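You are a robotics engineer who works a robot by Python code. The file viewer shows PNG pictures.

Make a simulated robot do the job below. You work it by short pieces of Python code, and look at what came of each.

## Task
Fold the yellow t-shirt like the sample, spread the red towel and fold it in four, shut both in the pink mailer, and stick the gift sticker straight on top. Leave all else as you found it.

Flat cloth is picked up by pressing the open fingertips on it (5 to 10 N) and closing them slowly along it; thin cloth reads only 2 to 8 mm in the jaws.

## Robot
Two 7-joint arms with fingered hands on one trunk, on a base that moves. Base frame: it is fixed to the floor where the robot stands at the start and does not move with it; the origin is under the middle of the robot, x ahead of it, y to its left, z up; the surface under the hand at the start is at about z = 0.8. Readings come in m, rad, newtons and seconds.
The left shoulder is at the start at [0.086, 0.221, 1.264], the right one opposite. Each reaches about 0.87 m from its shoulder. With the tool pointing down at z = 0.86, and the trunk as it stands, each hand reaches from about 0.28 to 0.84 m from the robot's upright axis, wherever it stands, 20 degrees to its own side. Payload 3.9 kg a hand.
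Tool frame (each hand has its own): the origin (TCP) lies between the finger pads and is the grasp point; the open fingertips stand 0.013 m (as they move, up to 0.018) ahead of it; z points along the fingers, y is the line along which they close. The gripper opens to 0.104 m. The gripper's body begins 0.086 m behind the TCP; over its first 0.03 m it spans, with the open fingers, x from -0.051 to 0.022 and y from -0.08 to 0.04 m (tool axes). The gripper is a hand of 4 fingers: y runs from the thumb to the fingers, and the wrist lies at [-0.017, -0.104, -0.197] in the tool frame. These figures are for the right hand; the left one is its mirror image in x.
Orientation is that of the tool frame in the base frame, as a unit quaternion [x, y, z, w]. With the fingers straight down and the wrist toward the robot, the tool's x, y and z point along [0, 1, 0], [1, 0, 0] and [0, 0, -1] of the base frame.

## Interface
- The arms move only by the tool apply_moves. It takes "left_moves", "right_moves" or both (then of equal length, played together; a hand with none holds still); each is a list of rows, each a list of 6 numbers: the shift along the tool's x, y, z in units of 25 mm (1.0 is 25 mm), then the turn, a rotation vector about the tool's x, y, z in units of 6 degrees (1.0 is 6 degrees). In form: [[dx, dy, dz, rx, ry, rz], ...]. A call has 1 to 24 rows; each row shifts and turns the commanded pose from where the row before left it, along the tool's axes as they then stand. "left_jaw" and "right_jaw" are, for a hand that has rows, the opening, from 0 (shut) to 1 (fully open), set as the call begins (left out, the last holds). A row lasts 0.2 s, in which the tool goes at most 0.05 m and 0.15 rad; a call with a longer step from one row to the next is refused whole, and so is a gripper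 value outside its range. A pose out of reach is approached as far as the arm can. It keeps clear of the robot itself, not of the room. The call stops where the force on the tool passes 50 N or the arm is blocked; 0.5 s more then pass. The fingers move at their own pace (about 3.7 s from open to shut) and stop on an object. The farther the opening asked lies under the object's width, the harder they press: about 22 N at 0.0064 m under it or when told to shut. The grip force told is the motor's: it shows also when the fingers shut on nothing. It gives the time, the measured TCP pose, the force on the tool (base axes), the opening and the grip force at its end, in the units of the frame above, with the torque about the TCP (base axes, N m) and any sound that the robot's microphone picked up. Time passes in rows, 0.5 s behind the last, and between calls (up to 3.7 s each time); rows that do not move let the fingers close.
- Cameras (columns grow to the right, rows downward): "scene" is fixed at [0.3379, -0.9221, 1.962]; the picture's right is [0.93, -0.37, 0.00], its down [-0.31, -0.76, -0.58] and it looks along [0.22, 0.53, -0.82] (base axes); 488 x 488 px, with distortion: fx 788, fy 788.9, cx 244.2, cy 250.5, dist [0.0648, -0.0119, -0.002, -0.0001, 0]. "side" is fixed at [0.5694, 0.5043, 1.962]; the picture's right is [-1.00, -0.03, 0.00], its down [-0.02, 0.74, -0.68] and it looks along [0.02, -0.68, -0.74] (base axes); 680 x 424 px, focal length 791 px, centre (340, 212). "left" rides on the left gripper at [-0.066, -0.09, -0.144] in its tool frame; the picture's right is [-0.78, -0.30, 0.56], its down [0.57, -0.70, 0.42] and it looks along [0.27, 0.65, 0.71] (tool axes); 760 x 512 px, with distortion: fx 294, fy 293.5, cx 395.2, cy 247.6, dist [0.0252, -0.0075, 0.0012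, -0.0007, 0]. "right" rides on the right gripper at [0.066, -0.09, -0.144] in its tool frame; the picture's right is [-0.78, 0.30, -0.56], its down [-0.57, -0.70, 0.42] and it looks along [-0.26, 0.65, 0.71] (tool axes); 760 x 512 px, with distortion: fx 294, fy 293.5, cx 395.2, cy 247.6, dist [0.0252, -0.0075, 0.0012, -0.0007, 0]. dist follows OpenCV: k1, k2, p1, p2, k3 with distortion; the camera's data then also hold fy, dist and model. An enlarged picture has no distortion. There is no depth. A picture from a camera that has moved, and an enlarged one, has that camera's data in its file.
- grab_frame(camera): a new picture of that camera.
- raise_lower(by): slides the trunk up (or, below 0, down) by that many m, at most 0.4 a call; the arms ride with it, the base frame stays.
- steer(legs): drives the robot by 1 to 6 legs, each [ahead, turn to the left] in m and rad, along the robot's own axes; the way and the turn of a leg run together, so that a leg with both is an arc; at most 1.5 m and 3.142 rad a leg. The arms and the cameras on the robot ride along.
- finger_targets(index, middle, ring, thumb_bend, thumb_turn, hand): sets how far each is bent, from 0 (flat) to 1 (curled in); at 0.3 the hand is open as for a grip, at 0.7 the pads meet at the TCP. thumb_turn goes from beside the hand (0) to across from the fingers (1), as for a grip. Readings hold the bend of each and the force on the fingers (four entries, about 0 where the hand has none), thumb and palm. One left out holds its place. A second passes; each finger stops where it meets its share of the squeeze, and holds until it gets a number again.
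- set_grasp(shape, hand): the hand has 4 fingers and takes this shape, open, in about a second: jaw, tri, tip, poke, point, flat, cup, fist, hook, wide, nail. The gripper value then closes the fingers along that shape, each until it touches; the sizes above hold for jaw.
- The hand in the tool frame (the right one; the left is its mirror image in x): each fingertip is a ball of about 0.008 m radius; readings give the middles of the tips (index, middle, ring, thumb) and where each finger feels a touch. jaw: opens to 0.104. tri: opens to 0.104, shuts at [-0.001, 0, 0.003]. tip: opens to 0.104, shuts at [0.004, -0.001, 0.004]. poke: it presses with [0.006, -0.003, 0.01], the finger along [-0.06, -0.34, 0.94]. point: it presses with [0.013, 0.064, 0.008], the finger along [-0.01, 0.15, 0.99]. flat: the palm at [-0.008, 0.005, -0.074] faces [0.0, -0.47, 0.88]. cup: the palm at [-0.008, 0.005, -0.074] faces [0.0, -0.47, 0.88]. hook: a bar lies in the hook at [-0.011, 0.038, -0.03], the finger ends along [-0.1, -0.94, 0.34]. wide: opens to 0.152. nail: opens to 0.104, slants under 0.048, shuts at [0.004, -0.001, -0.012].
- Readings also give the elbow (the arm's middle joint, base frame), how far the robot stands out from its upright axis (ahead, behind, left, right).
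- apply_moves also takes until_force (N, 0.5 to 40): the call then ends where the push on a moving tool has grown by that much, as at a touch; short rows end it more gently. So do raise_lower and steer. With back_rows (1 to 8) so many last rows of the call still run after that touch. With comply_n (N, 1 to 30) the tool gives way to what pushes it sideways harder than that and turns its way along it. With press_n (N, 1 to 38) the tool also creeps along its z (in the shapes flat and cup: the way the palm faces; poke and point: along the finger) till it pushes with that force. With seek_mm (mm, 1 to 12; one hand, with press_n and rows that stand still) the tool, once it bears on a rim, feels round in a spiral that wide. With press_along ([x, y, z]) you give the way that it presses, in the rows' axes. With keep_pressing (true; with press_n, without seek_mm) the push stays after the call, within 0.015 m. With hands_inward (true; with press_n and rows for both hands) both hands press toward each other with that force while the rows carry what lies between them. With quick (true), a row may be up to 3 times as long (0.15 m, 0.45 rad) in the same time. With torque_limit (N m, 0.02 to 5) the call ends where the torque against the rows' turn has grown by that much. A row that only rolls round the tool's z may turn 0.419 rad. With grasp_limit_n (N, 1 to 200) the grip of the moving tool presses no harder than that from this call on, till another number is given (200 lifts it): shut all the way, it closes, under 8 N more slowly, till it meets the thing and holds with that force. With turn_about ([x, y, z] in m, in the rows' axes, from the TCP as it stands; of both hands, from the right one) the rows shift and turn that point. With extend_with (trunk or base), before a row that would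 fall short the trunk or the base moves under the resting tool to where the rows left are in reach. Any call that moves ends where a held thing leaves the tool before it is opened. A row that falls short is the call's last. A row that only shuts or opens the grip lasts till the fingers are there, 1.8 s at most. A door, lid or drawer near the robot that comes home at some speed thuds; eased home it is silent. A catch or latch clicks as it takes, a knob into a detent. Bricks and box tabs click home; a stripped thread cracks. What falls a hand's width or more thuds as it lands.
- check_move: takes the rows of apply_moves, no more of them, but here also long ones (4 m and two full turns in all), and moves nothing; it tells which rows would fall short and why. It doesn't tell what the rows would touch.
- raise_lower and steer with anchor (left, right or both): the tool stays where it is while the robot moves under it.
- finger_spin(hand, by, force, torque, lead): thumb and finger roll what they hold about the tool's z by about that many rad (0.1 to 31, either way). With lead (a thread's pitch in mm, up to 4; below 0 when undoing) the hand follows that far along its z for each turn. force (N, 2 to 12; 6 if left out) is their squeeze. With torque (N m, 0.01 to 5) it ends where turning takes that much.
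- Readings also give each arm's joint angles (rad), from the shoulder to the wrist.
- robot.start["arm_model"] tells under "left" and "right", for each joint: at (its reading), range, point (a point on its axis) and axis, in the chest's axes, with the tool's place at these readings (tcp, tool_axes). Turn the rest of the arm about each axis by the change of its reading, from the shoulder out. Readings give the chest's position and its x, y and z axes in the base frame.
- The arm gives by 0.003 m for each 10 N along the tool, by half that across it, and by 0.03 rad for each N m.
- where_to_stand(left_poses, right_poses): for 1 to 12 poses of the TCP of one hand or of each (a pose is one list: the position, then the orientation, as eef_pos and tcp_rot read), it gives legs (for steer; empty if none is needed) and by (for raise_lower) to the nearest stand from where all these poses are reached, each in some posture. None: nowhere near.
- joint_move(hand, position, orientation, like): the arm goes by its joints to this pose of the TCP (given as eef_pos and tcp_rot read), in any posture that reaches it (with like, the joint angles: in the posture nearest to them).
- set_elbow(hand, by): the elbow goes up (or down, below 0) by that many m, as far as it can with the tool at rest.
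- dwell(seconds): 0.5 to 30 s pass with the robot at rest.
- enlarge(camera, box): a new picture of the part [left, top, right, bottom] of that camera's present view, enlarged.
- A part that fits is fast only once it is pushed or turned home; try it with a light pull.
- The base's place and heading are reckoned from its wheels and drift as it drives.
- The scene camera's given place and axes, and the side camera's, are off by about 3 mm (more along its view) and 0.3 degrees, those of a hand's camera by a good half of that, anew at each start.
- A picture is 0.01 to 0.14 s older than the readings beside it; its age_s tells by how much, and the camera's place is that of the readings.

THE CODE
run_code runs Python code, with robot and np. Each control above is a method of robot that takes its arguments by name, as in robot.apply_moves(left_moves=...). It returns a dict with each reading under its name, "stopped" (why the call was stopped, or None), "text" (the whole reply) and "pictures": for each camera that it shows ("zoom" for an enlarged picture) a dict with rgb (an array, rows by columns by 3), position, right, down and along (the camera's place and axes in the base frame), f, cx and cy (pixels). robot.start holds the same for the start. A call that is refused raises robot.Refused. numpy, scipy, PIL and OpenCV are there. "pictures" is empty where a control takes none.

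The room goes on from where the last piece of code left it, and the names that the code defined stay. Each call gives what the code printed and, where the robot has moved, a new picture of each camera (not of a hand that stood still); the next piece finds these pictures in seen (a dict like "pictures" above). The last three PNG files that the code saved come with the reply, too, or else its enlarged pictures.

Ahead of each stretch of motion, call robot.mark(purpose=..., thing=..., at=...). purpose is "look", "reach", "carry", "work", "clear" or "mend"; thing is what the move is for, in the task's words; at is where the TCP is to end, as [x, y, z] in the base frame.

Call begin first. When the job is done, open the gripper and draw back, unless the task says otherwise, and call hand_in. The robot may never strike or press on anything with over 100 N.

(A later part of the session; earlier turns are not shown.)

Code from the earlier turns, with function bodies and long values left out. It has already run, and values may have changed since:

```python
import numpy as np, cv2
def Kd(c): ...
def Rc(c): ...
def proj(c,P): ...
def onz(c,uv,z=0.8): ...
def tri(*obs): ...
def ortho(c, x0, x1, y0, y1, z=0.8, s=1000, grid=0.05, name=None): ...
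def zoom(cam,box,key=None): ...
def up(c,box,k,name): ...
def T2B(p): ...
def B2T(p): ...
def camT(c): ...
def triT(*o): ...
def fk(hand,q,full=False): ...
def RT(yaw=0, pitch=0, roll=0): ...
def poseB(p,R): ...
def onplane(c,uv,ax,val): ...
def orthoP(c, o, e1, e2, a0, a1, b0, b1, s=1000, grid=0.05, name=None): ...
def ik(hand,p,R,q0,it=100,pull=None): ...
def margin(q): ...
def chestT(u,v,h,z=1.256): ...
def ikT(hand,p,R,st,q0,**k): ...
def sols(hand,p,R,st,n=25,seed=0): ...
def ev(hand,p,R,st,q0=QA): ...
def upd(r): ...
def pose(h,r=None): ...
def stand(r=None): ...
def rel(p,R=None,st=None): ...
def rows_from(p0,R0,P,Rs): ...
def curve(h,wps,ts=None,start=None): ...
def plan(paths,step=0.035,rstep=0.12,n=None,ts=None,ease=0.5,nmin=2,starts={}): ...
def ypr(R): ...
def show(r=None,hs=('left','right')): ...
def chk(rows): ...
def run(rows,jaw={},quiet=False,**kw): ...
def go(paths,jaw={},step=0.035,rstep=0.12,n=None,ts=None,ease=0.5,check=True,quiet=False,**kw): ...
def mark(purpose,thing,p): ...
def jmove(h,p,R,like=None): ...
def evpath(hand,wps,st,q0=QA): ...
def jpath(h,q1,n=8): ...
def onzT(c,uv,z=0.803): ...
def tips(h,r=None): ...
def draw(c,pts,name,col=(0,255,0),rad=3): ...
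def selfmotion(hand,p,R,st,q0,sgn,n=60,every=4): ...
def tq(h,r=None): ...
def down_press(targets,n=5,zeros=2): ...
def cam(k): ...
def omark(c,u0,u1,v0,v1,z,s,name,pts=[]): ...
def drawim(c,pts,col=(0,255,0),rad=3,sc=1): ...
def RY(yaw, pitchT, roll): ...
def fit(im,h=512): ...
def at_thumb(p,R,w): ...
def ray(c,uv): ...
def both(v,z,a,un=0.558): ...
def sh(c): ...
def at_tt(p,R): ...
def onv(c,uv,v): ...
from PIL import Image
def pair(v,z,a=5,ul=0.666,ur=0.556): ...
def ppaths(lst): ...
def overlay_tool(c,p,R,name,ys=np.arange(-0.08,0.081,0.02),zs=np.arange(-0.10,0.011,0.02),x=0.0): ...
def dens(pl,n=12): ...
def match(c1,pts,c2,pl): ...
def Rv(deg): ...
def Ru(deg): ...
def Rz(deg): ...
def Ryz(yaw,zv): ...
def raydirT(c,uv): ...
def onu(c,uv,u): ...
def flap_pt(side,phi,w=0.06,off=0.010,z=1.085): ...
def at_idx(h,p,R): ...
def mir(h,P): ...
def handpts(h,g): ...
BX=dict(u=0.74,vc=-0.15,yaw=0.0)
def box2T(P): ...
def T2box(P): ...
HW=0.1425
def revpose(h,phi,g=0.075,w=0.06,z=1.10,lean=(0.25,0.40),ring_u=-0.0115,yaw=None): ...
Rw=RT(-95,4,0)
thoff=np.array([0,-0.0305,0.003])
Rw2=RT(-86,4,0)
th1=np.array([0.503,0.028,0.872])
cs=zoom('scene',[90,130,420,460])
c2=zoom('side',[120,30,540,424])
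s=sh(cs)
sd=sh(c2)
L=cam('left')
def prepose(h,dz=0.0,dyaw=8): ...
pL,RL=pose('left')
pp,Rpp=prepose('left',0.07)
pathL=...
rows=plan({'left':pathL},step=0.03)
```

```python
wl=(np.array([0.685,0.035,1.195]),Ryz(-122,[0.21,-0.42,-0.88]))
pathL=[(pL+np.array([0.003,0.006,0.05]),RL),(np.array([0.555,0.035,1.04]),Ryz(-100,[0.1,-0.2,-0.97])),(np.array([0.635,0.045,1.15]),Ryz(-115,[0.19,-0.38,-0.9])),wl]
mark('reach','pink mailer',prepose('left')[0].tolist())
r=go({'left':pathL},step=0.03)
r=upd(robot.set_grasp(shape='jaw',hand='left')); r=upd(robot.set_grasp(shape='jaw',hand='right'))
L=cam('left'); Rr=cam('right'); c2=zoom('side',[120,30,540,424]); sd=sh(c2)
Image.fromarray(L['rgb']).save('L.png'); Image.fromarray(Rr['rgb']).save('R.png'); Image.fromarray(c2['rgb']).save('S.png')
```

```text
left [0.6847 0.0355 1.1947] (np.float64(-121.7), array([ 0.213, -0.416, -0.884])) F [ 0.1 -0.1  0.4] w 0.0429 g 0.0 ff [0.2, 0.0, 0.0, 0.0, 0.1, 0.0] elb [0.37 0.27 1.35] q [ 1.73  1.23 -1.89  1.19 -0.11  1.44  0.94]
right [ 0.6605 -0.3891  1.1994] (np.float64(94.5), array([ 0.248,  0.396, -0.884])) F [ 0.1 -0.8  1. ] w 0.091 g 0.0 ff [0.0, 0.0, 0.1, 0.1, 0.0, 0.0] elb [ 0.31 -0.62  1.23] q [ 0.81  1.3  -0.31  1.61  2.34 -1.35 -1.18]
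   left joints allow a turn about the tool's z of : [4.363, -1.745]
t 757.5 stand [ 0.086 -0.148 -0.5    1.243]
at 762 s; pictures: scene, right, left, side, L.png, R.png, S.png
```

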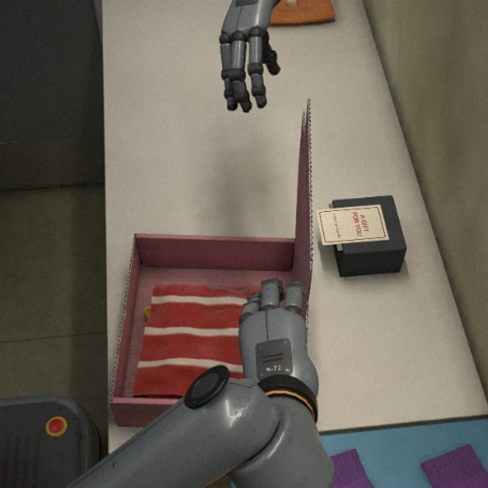

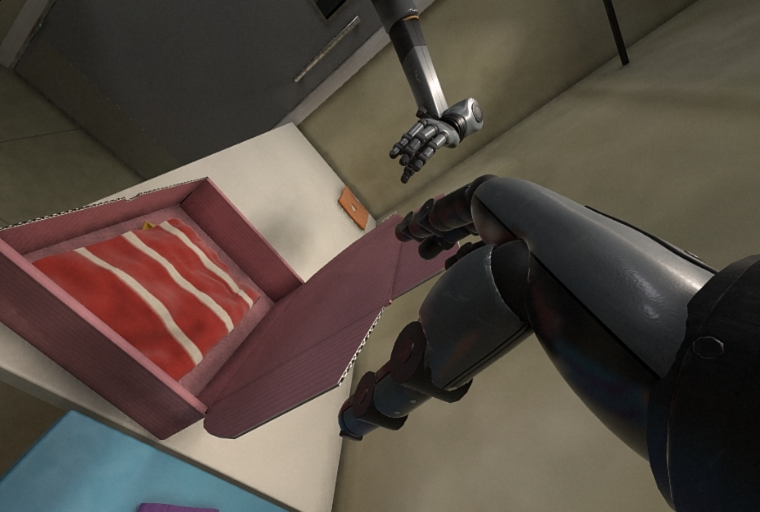

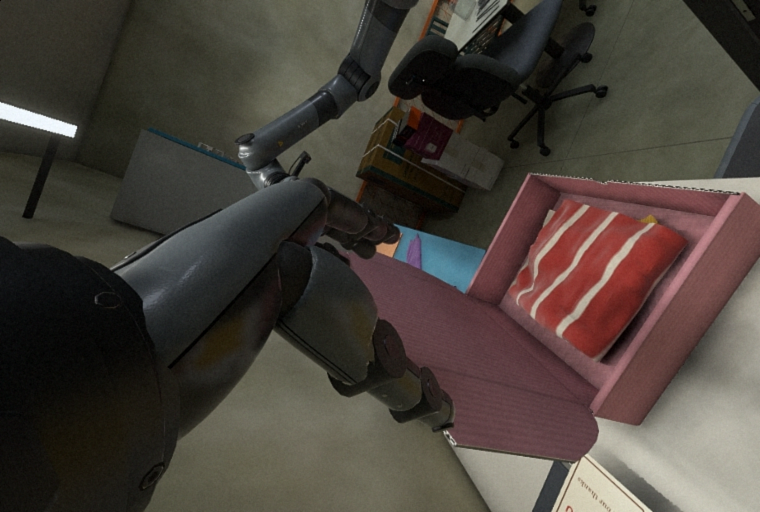

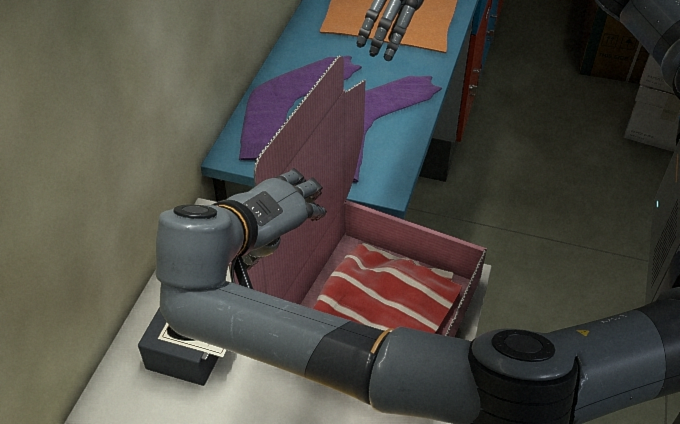

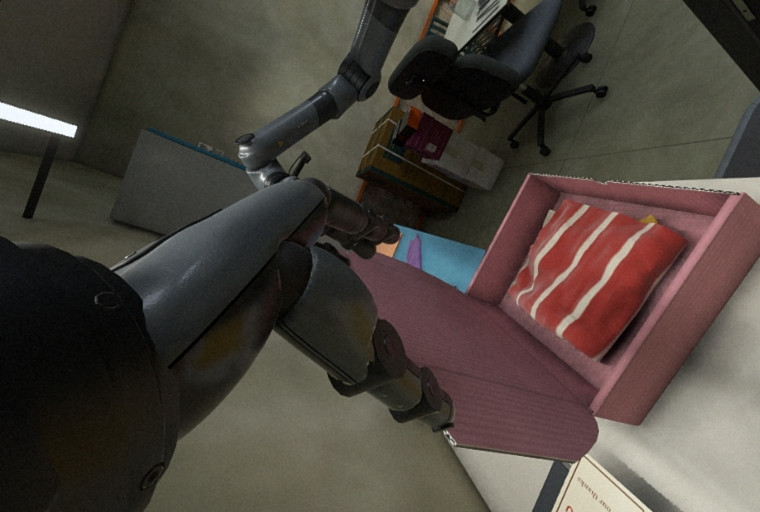

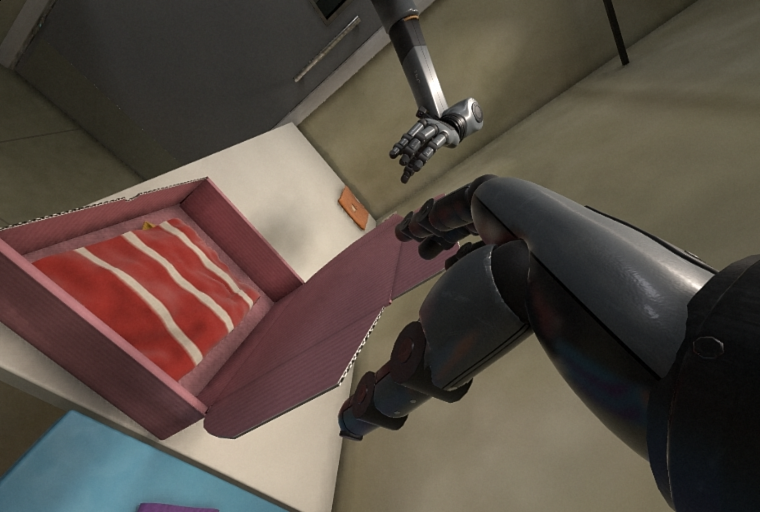

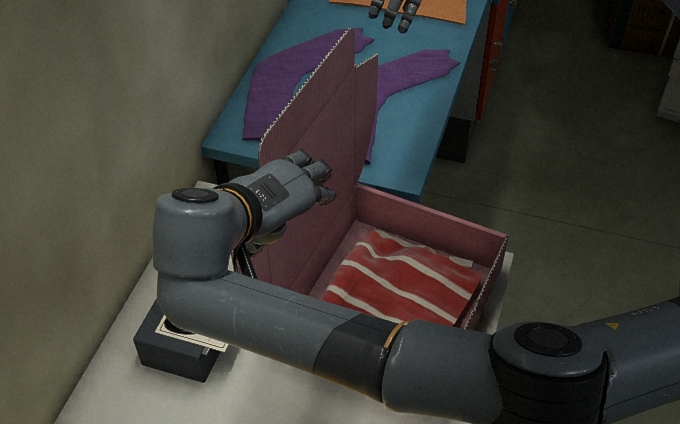

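```python
print('R tip',triT((Rr,(339,386)),(sd,(377,53))))
print('lid TR',triT((Rr,(391,301)),(sd,(356,64))))
print('L tip',triT((L,(452,444)),(sd,(231,250))))
print('hinge L',onzT(L,(595,413),0.888),'hinge R',onzT(Rr,(205,414),0.888),onzT(L,(468,292),0.888))
print('model',[np.round(box2T(P),3) for P in [(0,-HW-0.08,1.125),(0,-HW,1.157),(0,HW+0.08,1.125)]])
```

```text
R tip (array([ 0.6965, -0.3918,  1.1259]), [0.0002, 0.0002])
lid TR (array([ 0.7068, -0.3126,  1.1615]), [0.0006, 0.0006])
L tip (array([0.7655, 0.0389, 1.1166]), [0.0005, 0.0005])
hinge L [[ 0.7474 -0.0176  0.888 ]] hinge R [[ 0.7091 -0.3242  0.888 ]] [[ 0.7004 -0.3156  0.888 ]]
model [array([ 0.697, -0.393,  1.125]), array([ 0.708, -0.314,  1.157]), array([0.761, 0.047, 1.125])]
at 762 s; pictures: none, as the robot has not moved
```

```python
BX.update(u=0.730,vc=-0.173,yaw=-8.6)
P={}
for h in ('left','right'):
    a=prepose(h,0.065,7); b=prepose(h,0.03,7); c_=prepose(h,0,7)
    P[h]=[a,b,c_]
r=go(P,jaw={'left':0.72,'right':0.72},step=0.012,rstep=0.08)
for h in ('left','right'): print(np.round([T2box(t) for t in tips(h)],3))
```

```text
left [ 0.7403 -0.0068  1.1134] (np.float64(-138.8), array([ 0.135, -0.456, -0.879])) F [ 0.1 -0.5  0.4] w 0.0771 g 0.2 ff [0.0, 0.0, 0.0, 0.0, 0.0, 0.1] elb [0.45 0.15 1.27] q [ 1.54  0.67 -1.93  0.44 -0.07  1.81  0.63]
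right [ 0.6903 -0.3355  1.1131] (np.float64(122.0), array([ 0.258,  0.398, -0.881])) F [ 0.2 -0.3  0.9] w 0.0752 g 0.0 ff [0.1, 0.1, 0.0, 0.0, 0.2, 0.1] elb [ 0.37 -0.57  1.19] q [ 0.94  0.99 -0.47  1.42  2.14 -1.57 -1.62]
   left joints allow a turn about the tool's z of : [0.0, -5.061]
   right joints allow a turn about the tool's z of : [1.396, -1.745]
t 770.4 stand [ 0.086 -0.148 -0.5    1.244]
[[-0.051  0.137  1.115]
 [-0.034  0.125  1.124]
 [-0.019  0.115  1.137]
 [ 0.015  0.199  1.101]]
[[-0.051 -0.138  1.115]
 [-0.035 -0.126  1.124]
 [-0.019 -0.116  1.137]
 [ 0.015 -0.199  1.1  ]]
at 770 s; pictures: scene, right, left, side
```

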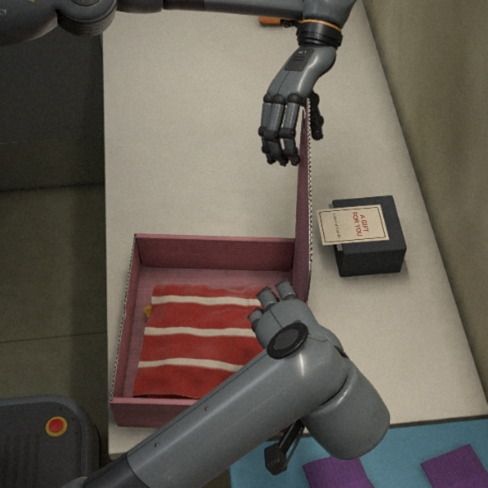

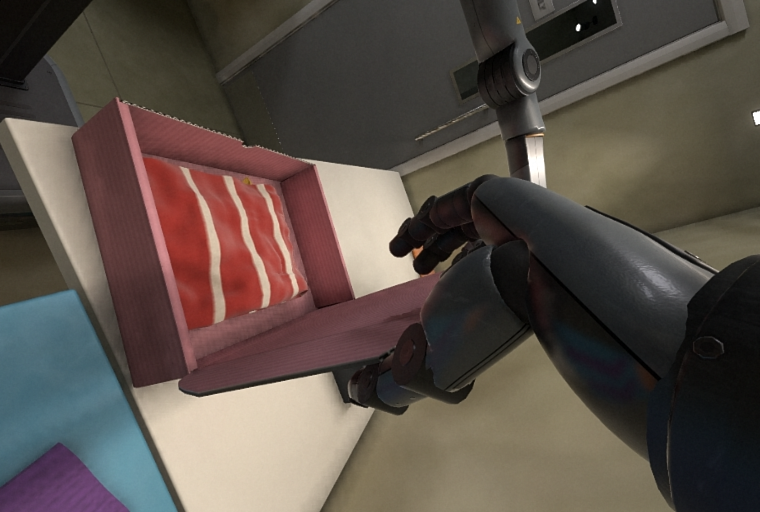

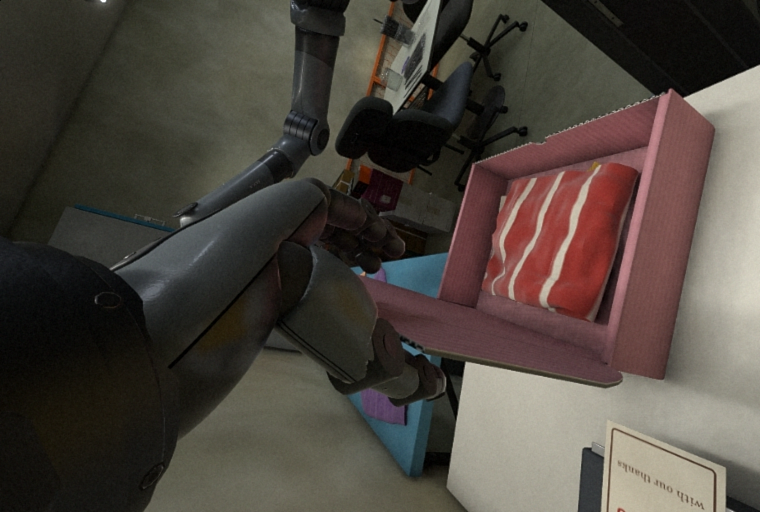

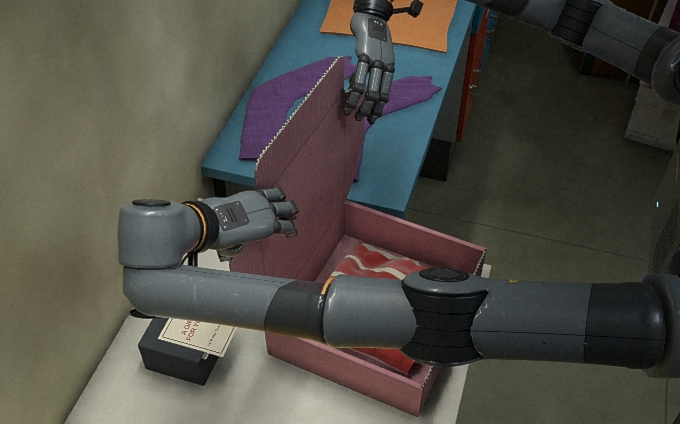

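```python
old=dict(BX); new=dict(u=0.742,vc=-0.15,yaw=0.0)
P={'left':[],'right':[]}
for ph,t in ((3,0),(11,0.1),(19,0.55),(28,0.95),(42,1.0)):
    BX.update({k:old[k]+t*(new[k]-old[k]) for k in old})
    for h in P: P[h].append(revpose(h,ph)[:2])
mark('work','pink mailer',P['right'][-1][0].tolist())
r=go(P,step=0.007,rstep=0.05,until_force=10)
for h in ('left','right'): print(np.round([T2box(t) for t in tips(h)],3))
```

```text
left [0.7035 0.0046 1.1202] (np.float64(-98.3), array([ 0.248, -0.401, -0.882])) F [-0.8  2.3 -0.3] w 0.068 g 0.4 ff [0.0, 0.0, 4.4, 0.1, 3.9, 0.0] elb [0.36 0.29 1.32] q [ 1.58  1.28 -1.85  1.42 -0.02  0.99  1.09]
right [ 0.7042 -0.3042  1.1193] (np.float64(97.9), array([ 0.251,  0.395, -0.884])) F [ 1.6 -3.1  0.8] w 0.0716 g 0.8 ff [0.1, 0.0, 0.5, 0.0, 3.4, 0.0] elb [ 0.36 -0.58  1.19] q [ 0.87  1.04 -0.47  1.57  2.12 -1.24 -1.23]
   left_touch : [None, None, [0.0371, 0.0427, 0.0074], [-0.0064, -0.0408, -0.032]]
   right_touch : [None, None, [-0.0393, 0.0357, 0.0019], [0.0045, -0.0417, -0.0205]]
   left joints allow a turn about the tool's z of : [4.712, -4.363]
   right joints allow a turn about the tool's z of : [0.873, -2.094]
t 778.4 stand [ 0.086 -0.148 -0.5    1.243]
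[[-0.054  0.115  1.129]
 [-0.032  0.115  1.135]
 [-0.013  0.114  1.146]
 [-0.031  0.195  1.102]]
[[-0.053 -0.115  1.129]
 [-0.032 -0.114  1.134]
 [-0.012 -0.119  1.142]
 [-0.029 -0.197  1.1  ]]
at 778 s; pictures: scene, right, left, side
```

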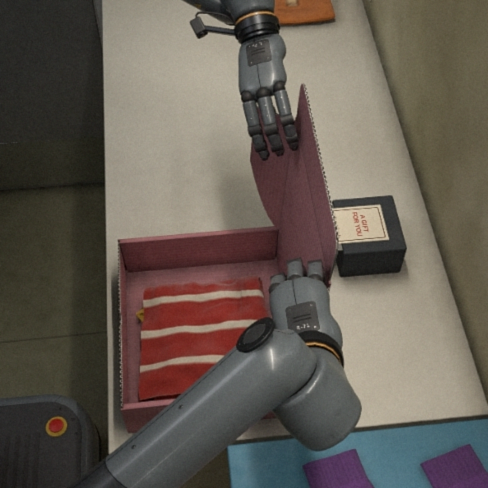

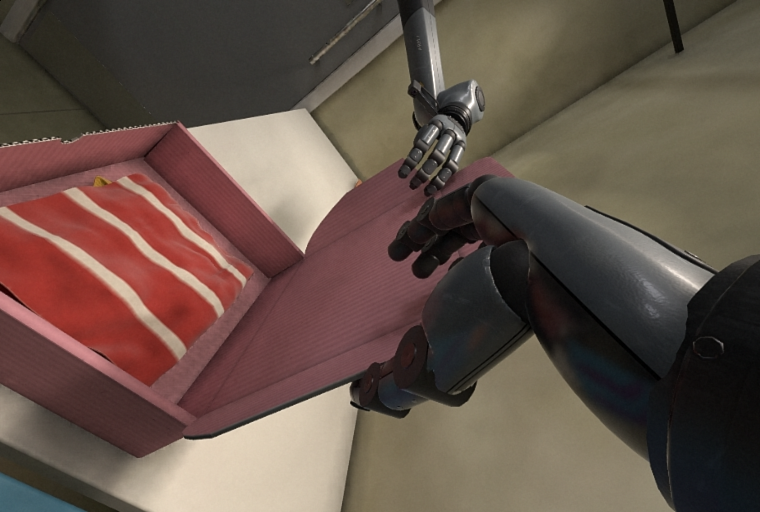

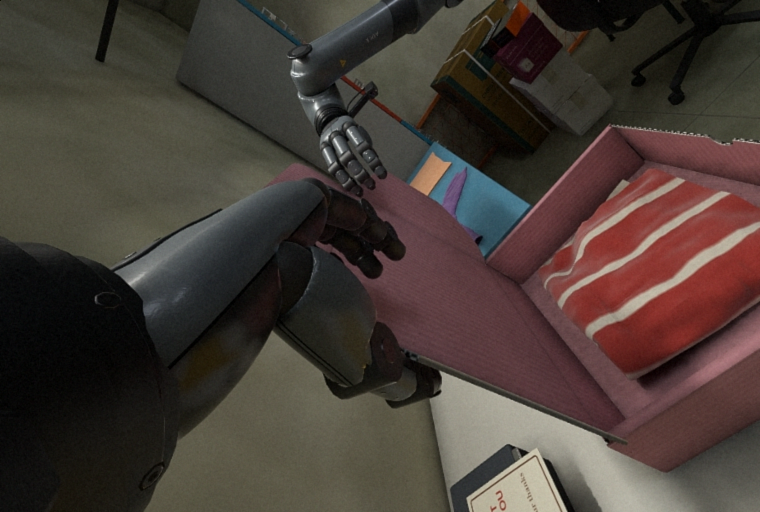

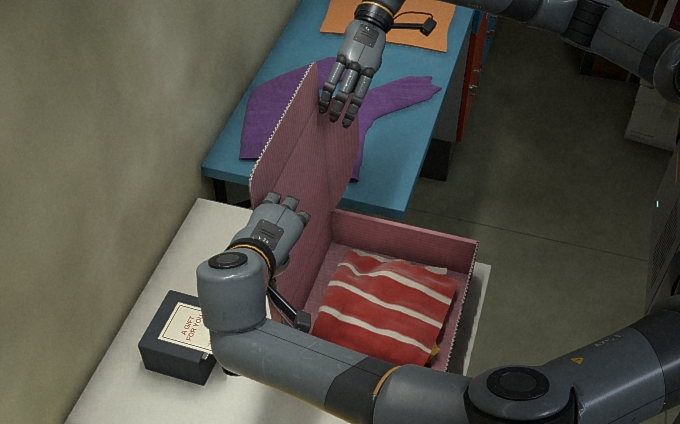

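```python
cs=zoom('scene',[100,70,400,440]); c2=zoom('side',[120,30,540,424]); s=sh(cs); sd=sh(c2); L=cam('left'); Rr=cam('right')
print('FR',onzT(L,(611,126),0.888),'FL',onzT(Rr,(177,122),0.888))
print('BL',onzT(Rr,(304,254),0.888),onzT(L,(610,440),0.888),'BR',onzT(L,(485,258),0.888),onzT(Rr,(188,424),0.888))
```

```text
FR [[ 0.456  -0.2966  0.888 ]] FL [[ 0.4534 -0.0024  0.888 ]]
BL [[0.7177 0.0067 0.888 ]] [[0.723  0.0083 0.888 ]] BR [[ 0.7224 -0.3052  0.888 ]] [[ 0.7211 -0.297   0.888 ]]
at 778 s; pictures: 1074_zoom.png, 1075_zoom.png
```

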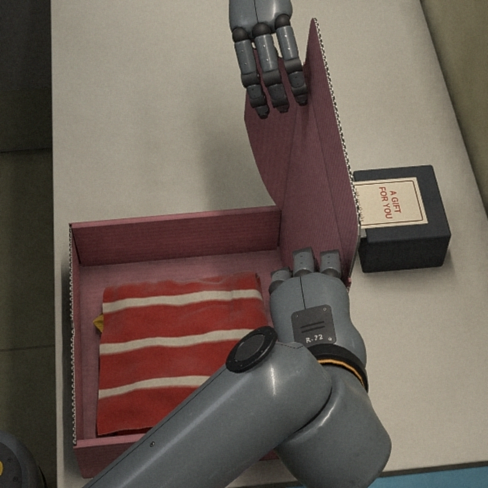

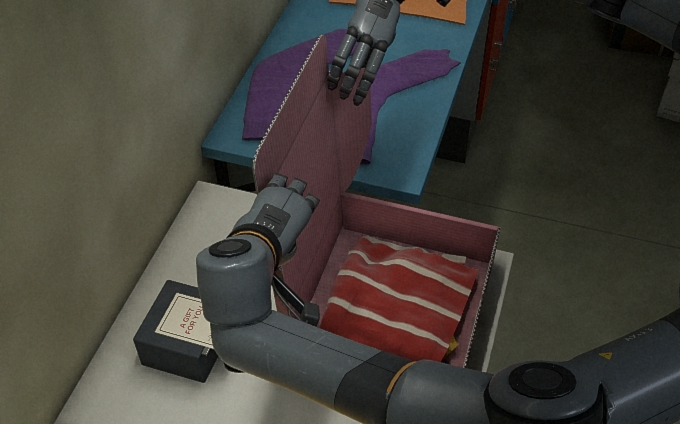

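```python
BX.update(u=0.740,vc=-0.149,yaw=0.0)
P={h:[revpose(h,ph)[:2] for ph in (58,75,92)] for h in ('left','right')}
mark('work','pink mailer',revpose('right',128)[0].tolist())
r=go(P,step=0.007,rstep=0.05,until_force=12)
P={h:[revpose(h,ph)[:2] for ph in (110,128)] for h in ('left','right')}
r=go(P,step=0.007,rstep=0.05,until_force=12)
for h in ('left','right'): print(np.round([T2box(t) for t in tips(h)],3))
cs=zoom('scene',[100,70,400,440])
```

```text
left [ 0.688  -0.0357  1.1235] (np.float64(-77.3), array([ 0.256, -0.4  , -0.88 ])) F [0.5 4.  1.4] w 0.069 g 0.5 ff [0.1, 0.1, 1.5, 0.1, 3.5, 0.0] elb [0.34 0.3  1.33] q [ 1.6   1.38 -1.86  1.73  0.07  0.59  1.29]
right [ 0.6878 -0.261   1.1229] (np.float64(77.3), array([ 0.249,  0.403, -0.881])) F [-0.3 -3.3  0. ] w 0.0747 g 0.0 ff [0.0, 0.0, 0.0, 0.0, 3.1, 0.0] elb [ 0.33 -0.6   1.19] q [ 0.8   1.15 -0.55  1.86  1.99 -0.86 -0.77]
   left_touch : [None, None, [0.0382, 0.0358, 0.0019], [-0.0001, -0.0402, 0.0054]]
   right_touch : [None, None, None, [0.0029, -0.0391, 0.0062]]
   left joints allow a turn about the tool's z of : [6.283, -3.84]
   right joints allow a turn about the tool's z of : [0.349, -2.618]
t 781.2 stand [ 0.086 -0.148 -0.5    1.243]
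left [ 0.6908 -0.075   1.1227] (np.float64(-82.4), array([ 0.247, -0.4  , -0.883])) F [0.4 3.2 1.6] w 0.0773 g 0.1 ff [0.0, 0.1, 0.0, 0.0, 2.9, 0.0] elb [0.36 0.28 1.33] q [ 1.62  1.28 -1.85  1.68  0.05  0.58  1.29]
right [ 0.6901 -0.2235  1.123 ] (np.float64(82.7), array([ 0.25 ,  0.399, -0.882])) F [-0.9 -2.5  0.5] w 0.0749 g 0.1 ff [0.1, 0.0, 0.0, 0.0, 1.9, 0.0] elb [ 0.35 -0.58  1.19] q [ 0.87  1.06 -0.6   1.83  1.93 -0.88 -0.78]
   left_touch : [None, None, None, [0.0012, -0.0435, 0.0063]]
   right_touch : [None, None, None, [-0.003, -0.0396, 0.0065]]
   left joints allow a turn about the tool's z of : [6.283, -3.84]
   right joints allow a turn about the tool's z of : [0.349, -2.618]
t 783.6 stand [ 0.086 -0.148 -0.5    1.243]
[[-0.053  0.03   1.137]
 [-0.033  0.035  1.141]
 [-0.011  0.04   1.148]
 [-0.054  0.117  1.098]]
[[-0.055 -0.031  1.136]
 [-0.033 -0.035  1.141]
 [-0.012 -0.041  1.149]
 [-0.055 -0.114  1.101]]
at 785 s; pictures: scene, right, left, side, 1082_zoom.png
```

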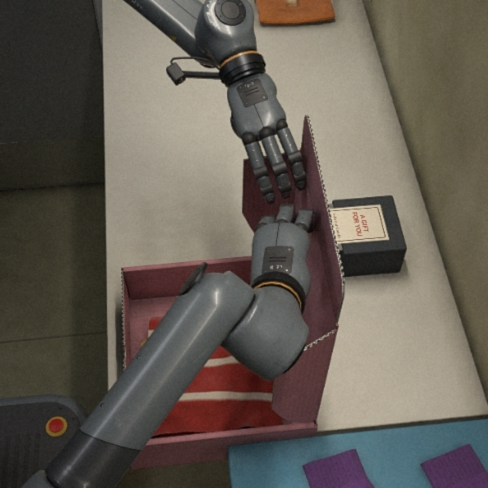

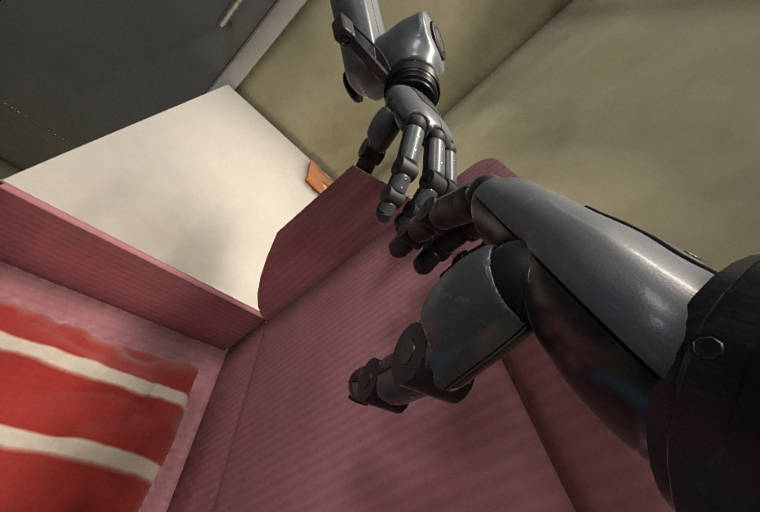

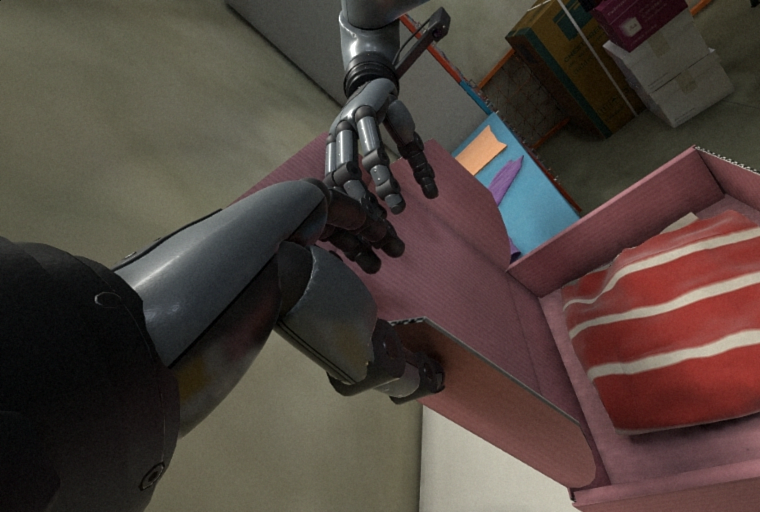

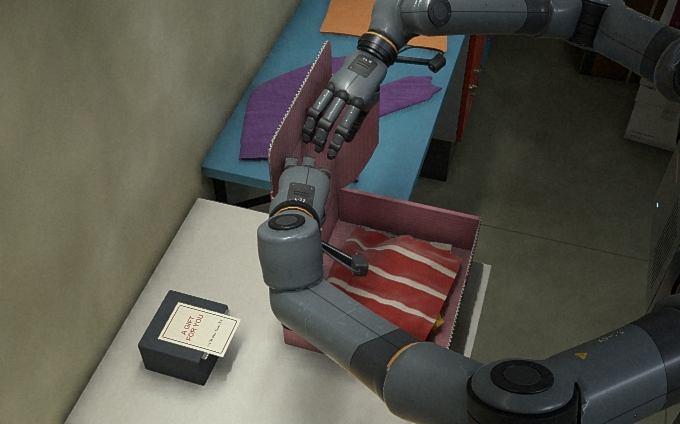

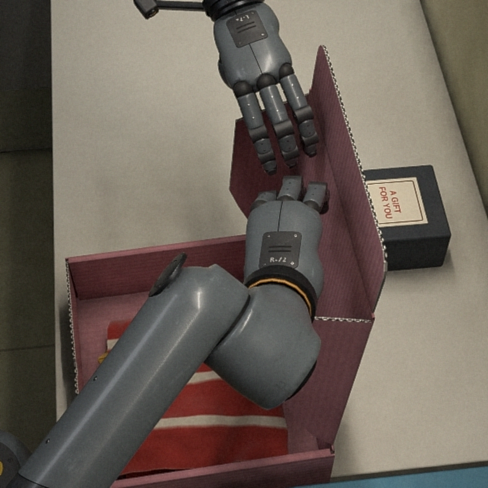

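```python
c2=zoom('side',[230,20,530,330]); cl=zoom('left',[330,90,630,330]); cs=zoom('scene',[220,280,380,450])
```

```text
at 785 s; pictures: 1084_zoom.png, 1085_zoom.png, 1086_zoom.png
```

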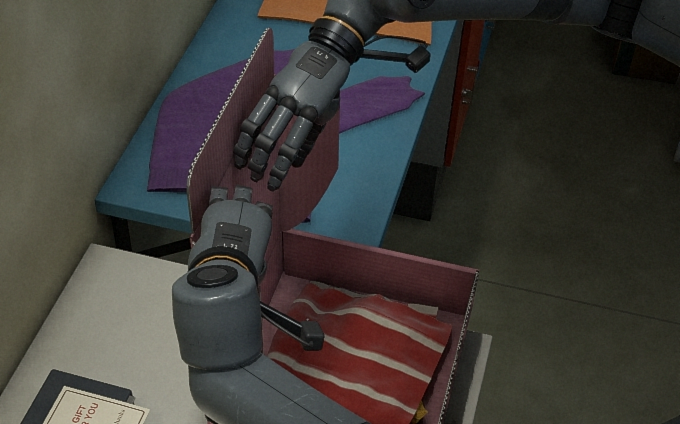

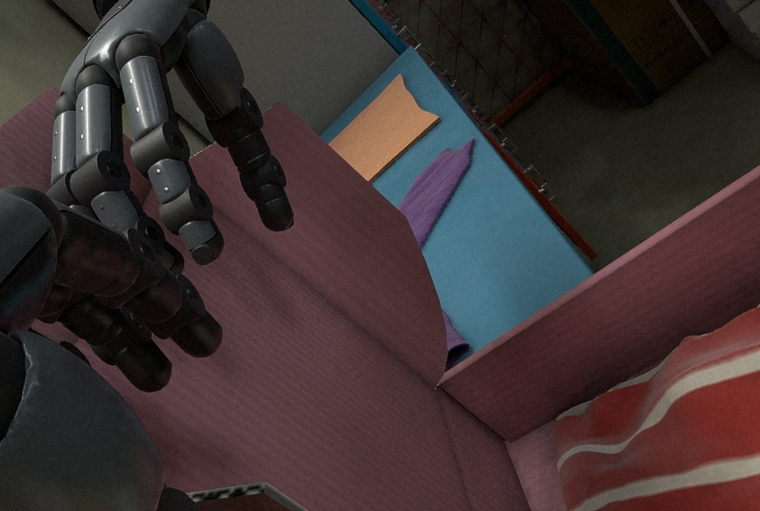

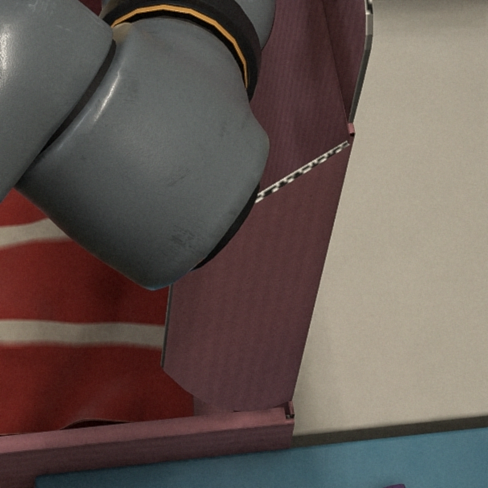

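```python
s=sh(cs); sd=sh(c2); L=cam('left'); Rr=cam('right')
print('lid TR',triT((s,(352,131)),(cl,(150,182))))
print('R flap tip',triT((cl,(279,101)),(sd,(340,93))))
print('R flap knee',triT((cl,(402,211)),(s,(162,368))), triT((cl,(402,211)),(sd,(337,170))))
print('L flap tip',triT((Rr,(358,167)),(L,(427,318))))
print('L flap knee',triT((Rr,(277,233)),(L,(578,420))))
print('hinge R',onzT(cl,(438,387),0.888),onzT(s,(291,403),0.888),'hinge L',onzT(Rr,(264,319),0.888),onzT(L,(572,489),0.888))
print('FR',onzT(L,(695,147),0.888),onzT(sd,(478,269),0.888))
print('table corner',onzT(sd,(491,335),0.80), 'table right edge',onzT(s,(400,428),0.80))
```

```text
lid TR (array([ 0.7451, -0.3387,  1.1554]), [0.0087, 0.0087])
R flap tip (array([ 0.6669, -0.3771,  1.1257]), [0.0017, 0.0017])
R flap knee (array([ 0.6614, -0.374 ,  1.0107]), [0.0024, 0.0024]) (array([ 0.6595, -0.3549,  1.0193]), [0.0005, 0.0005])
L flap tip (array([ 0.6615, -0.0462,  1.126 ]), [0.0011, 0.0011])
L flap knee (array([ 0.6571, -0.0476,  1.0057]), [0.0016, 0.0016])
hinge R [[ 0.7342 -0.3478  0.888 ]] [[ 0.7315 -0.3468  0.888 ]] hinge L [[ 0.7264 -0.0563  0.888 ]] [[ 0.7315 -0.0583  0.888 ]]
FR [[ 0.4619 -0.3571  0.888 ]] [[ 0.46   -0.3618  0.888 ]]
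table corner [[ 0.4242 -0.3284  0.8   ]] table right edge [[ 0.8003 -0.3313  0.8   ]]
at 785 s; pictures: none, as the robot has not moved
```

```python
r=upd(robot.dwell(seconds=0.5)); show(r)
BX.update(u=0.740,vc=-0.201,yaw=1.5)
for h in ('left','right'): print(np.round([T2box(t) for t in tips(h)],3))
```

```text
left [ 0.6905 -0.0757  1.1218] (np.float64(-82.5), array([ 0.247, -0.401, -0.882])) F [-0.1  1.4  1.1] w 0.0775 g 0.2 ff [0.0, 0.0, 0.1, 0.0, 1.5, 0.0] elb [0.36 0.28 1.33] q [ 1.62  1.28 -1.85  1.68  0.05  0.58  1.29]
right [ 0.6904 -0.2227  1.1231] (np.float64(82.8), array([ 0.252,  0.401, -0.881])) F [-0.3 -0.2  0.8] w 0.0762 g 0.0 ff [0.0, 0.1, 0.0, 0.0, 0.0, 0.1] elb [ 0.35 -0.58  1.19] q [ 0.87  1.06 -0.6   1.83  1.93 -0.88 -0.78]
   left_mean force : [0.35, 1.28, 0.94]
   left_touch : [None, None, None, [-0.003, -0.0394, 0.0066]]
   right_mean force : [-0.25, -0.23, 0.75]
t 785.1 stand [ 0.086 -0.148 -0.5    1.243]
[[-0.051  0.083  1.137]
 [-0.031  0.087  1.14 ]
 [-0.01   0.092  1.147]
 [-0.049  0.165  1.098]]
[[-0.054  0.023  1.137]
 [-0.032  0.018  1.141]
 [-0.012  0.012  1.15 ]
 [-0.055 -0.06   1.1  ]]
at 785 s; pictures: scene, left, side
```

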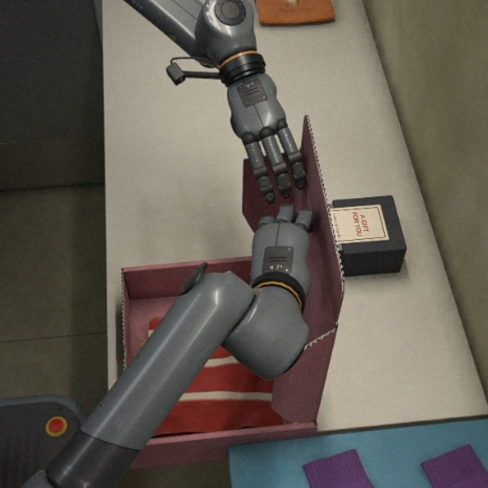

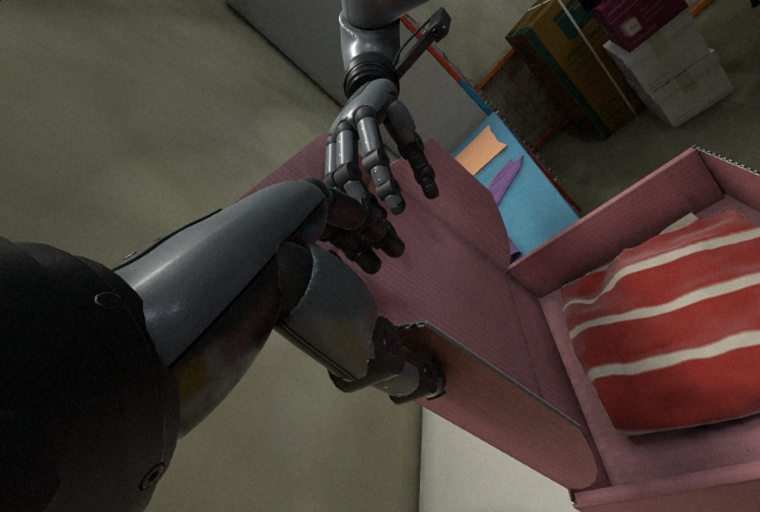

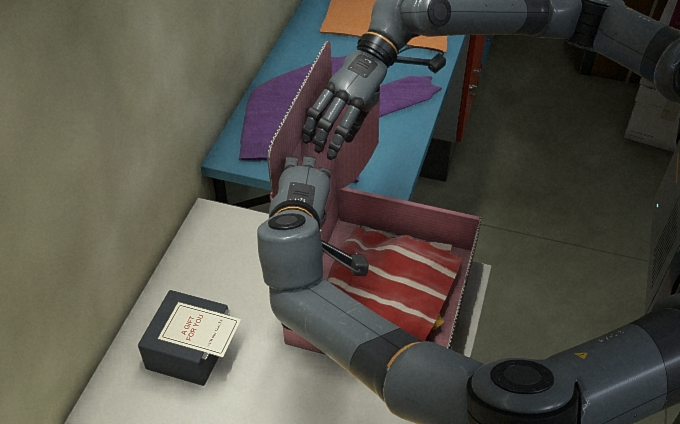

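```python
pL,RL=pose('left'); pR,RR=pose('right')
RgL=Ryz(-15,[0.15,-0.68,-0.72])
pathL=[(pL+np.array([0.0,0.028,0.012]),RL),(pL+np.array([-0.012,0.065,0.065]),RL),(np.array([0.665,0.05,1.20]),Ryz(-50,[0.2,-0.55,-0.81])),(np.array([0.68,0.09,1.16]),RgL)]
Rt=RT(1.5,60,0)
pathR=[(pR+np.array([-0.03,0.0,0.015]),RR),(np.array([0.625,-0.215,1.175]),Ryz(50,[0.48,0.25,-0.84])),(np.array([0.64,-0.205,1.22]),Ryz(15,[0.75,0.08,-0.65])),(np.array([0.695,-0.201,1.238]),Rt)]
mark('reach','pink mailer',[0.746,-0.2,1.2])
r=go({'left':pathL,'right':pathR},jaw={'right':0.65,'left':0.9},step=0.02,rstep=0.11)
print(tips('right'))
cs=zoom('scene',[200,80,450,440]); c2=zoom('side',[200,10,500,340])
```

```text
left [0.6799 0.0894 1.1605] (np.float64(-15.0), array([ 0.149, -0.679, -0.719])) F [-0.  -0.2  0.7] w 0.0956 g 0.0 ff [0.0, 0.0, 0.0, 0.0, 0.2, 0.1] elb [0.24 0.34 1.34] q [ 1.6   1.75 -1.95  1.91  0.36  0.42  1.86]
right [ 0.6946 -0.2008  1.2378] (np.float64(2.6), array([ 0.867,  0.025, -0.498])) F [ 0.1 -0.4  2. ] w 0.0669 g 0.0 ff [0.1, 0.0, 0.0, 0.1, 0.1, 0.0] elb [ 0.37 -0.52  1.1 ] q [ 0.74  0.72 -0.84  2.14 -0.5  -1.25  1.29]
   left joints allow a turn about the tool's z of : [5.585, -0.175]
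   right joints allow a turn about the tool's z of : [1.745, -5.585]
t 791.4 stand [ 0.086 -0.148 -0.5    1.243]
[[ 0.7188 -0.1893  1.2718]
 [ 0.7188 -0.2104  1.2722]
 [ 0.7169 -0.2333  1.2742]
 [ 0.6761 -0.202   1.2   ]]
at 791 s; pictures: scene, right, left, side, 1093_zoom.png, 1094_zoom.png
```

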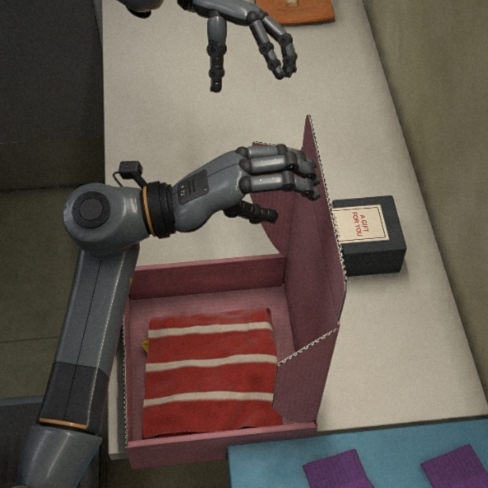

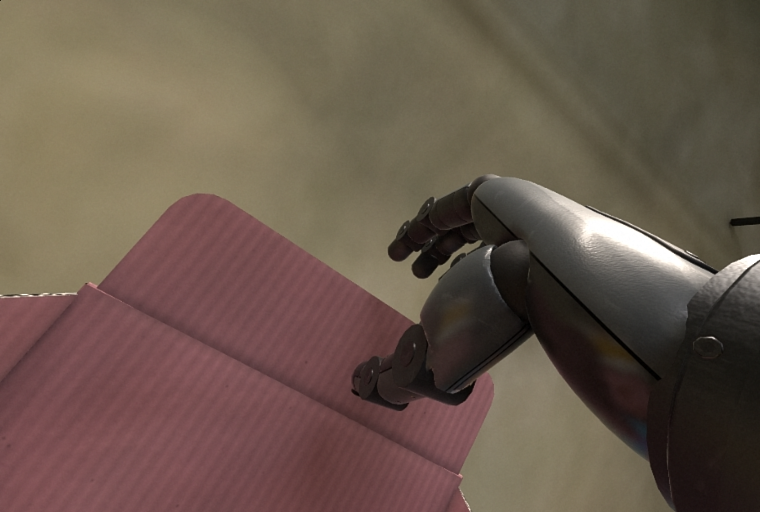

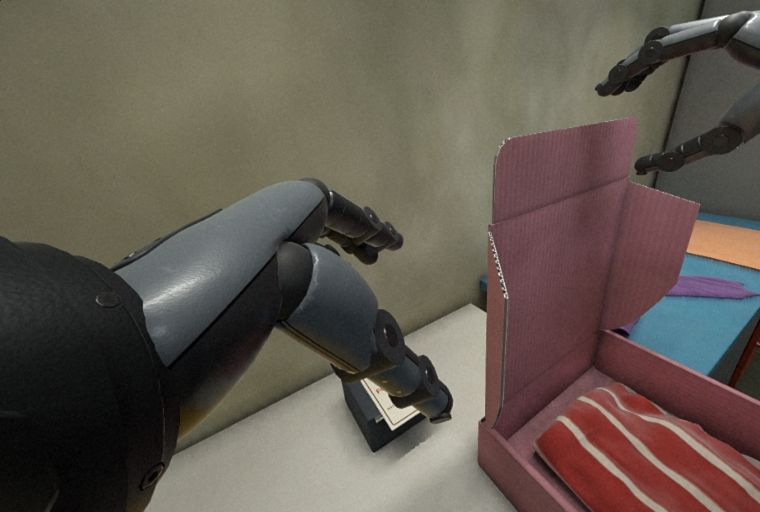

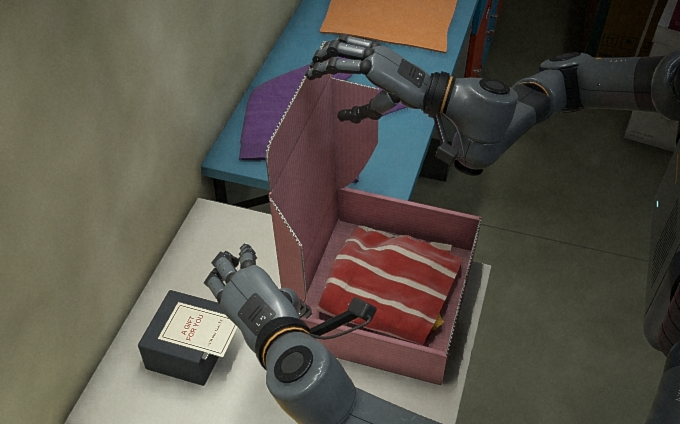

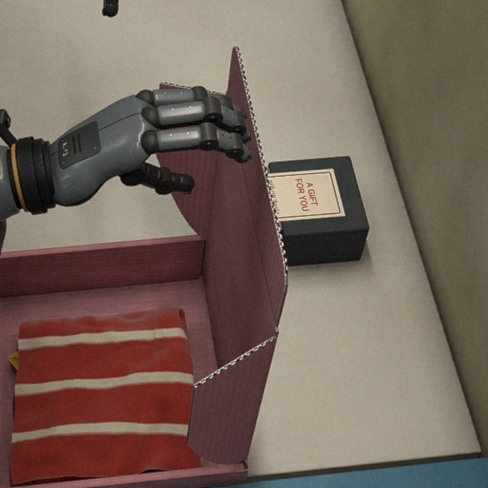

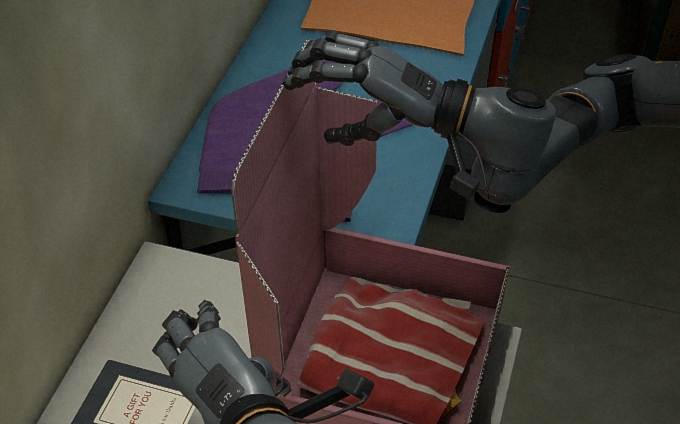

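```python
s=sh(cs); sd=sh(c2); L=cam('left'); Rr=cam('right')
print('lid TL',triT((L,(490,226)),(Rr,(88,283)),(sd,(236,236))))
print('lid TR',triT((L,(632,181)),(Rr,(462,476)),(s,(277,331))))
print('L tip',triT((L,(507,298)),(sd,(277,301)),(s,(161,84))))
print('R tip',triT((L,(700,204)),(s,(194,386))))
print('tuck top',triT((Rr,(215,195)),(L,(508,138))))
print('hinge',onzT(L,(483,420),0.888),onzT(L,(603,330),0.888),onzT(s,(246,461),0.888))
print('right index tip seen',triT((L,(601,92)),(sd,(290,82))),tips('right')[0], 'thumb',triT((L,(643,168)),(sd,(331,136))),tips('right')[3])
```

```text
lid TL (array([ 0.7404, -0.0573,  1.1588]), [0.0011, 0.0033, 0.0037])
lid TR (array([ 0.7393, -0.3425,  1.1572]), [0.0032, 0.0034, 0.001])
L tip (array([ 0.6792, -0.0134,  1.1234]), [0.0027, 0.0015, 0.0025])
R tip (array([ 0.6669, -0.3708,  1.1266]), [0.0036, 0.0036])
tuck top (array([ 0.7411, -0.0743,  1.2377]), [0.0017, 0.0017])
hinge [[ 0.7346 -0.052   0.888 ]] [[ 0.7347 -0.3515  0.888 ]] [[ 0.731  -0.3464  0.888 ]]
right index tip seen (array([ 0.7263, -0.1982,  1.2714]), [0.0037, 0.0037]) [ 0.7188 -0.1893  1.2718] thumb (array([ 0.681 , -0.2096,  1.197 ]), [0.0022, 0.0022]) [ 0.6761 -0.202   1.2   ]
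at 791 s; pictures: none, as the robot has not moved
```

```python
Rt=RT(0,60,0); pt=np.array([0.742,-0.19,1.2])
r=go({'right':[(np.array([0.722,-0.194,1.222]),Rt),(pt,Rt)]},step=0.01,quiet=True)
show(r,('right',))
C=np.array([0.740,-0.19,1.158])
def rotc(a): return (C+Rv(-a)@(pt-C),Rv(-a)@Rt)
mark('work','pink mailer',rotc(48)[0].tolist())
r=go({'right':[rotc(a) for a in (12,24,36,48)]},step=0.006,rstep=0.06,until_force=12)
print(tips('right'))
cl=zoom('left',[440,40,760,330])
```

```text
right [ 0.7424 -0.1908  1.1991] (np.float64(0.1), array([ 0.866,  0.002, -0.499])) F [ 0.3 -0.6  2.1] w 0.0669 g 0.1 ff [0.1, 0.0, 0.0, 0.1, 0.0, 0.0] elb [ 0.37 -0.5   1.09] q [ 0.77  0.65 -0.89  1.92 -0.59 -1.16  1.4 ]
   right joints allow a turn about the tool's z of : [1.92, -1.92]
t 793.3 stand [ 0.086 -0.148 -0.5    1.243]
left [0.6791 0.0892 1.1607] (np.float64(-15.1), array([ 0.15 , -0.678, -0.719])) F [ 0.1 -0.5  0.7] w 0.0956 g 0.0 ff [0.0, 0.1, 0.1, 0.1, 0.0, 0.1] elb [0.24 0.34 1.34] q [ 1.6   1.75 -1.95  1.91  0.36  0.42  1.86]
right [ 0.7079 -0.1892  1.1911] (np.float64(-179.5), array([ 0.951, -0.005,  0.309])) F [-0.9  0.2 10.9] w 0.061 g 1.1 ff [2.6, 1.7, 0.8, 0.0, 8.5, 0.1] elb [ 0.37 -0.49  1.08] q [ 0.76  0.62 -1.08  1.47 -1.67 -1.38  2.22]
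   right_touch : [[0.0105, 0.0377, -0.0035], [-0.011, 0.0383, -0.0028], [-0.0329, 0.038, -0.0019], [0.0035, -0.0388, 0.0118]]
   right joints allow a turn about the tool's z of : [1.222, -4.887]
t 797.3 stand [ 0.086 -0.148 -0.5    1.242]
[[ 0.6991 -0.1789  1.2322]
 [ 0.6996 -0.2008  1.2303]
 [ 0.6946 -0.2225  1.2325]
 [ 0.7225 -0.1888  1.1579]]
at 797 s; pictures: scene, right, side, 1102_zoom.png
```

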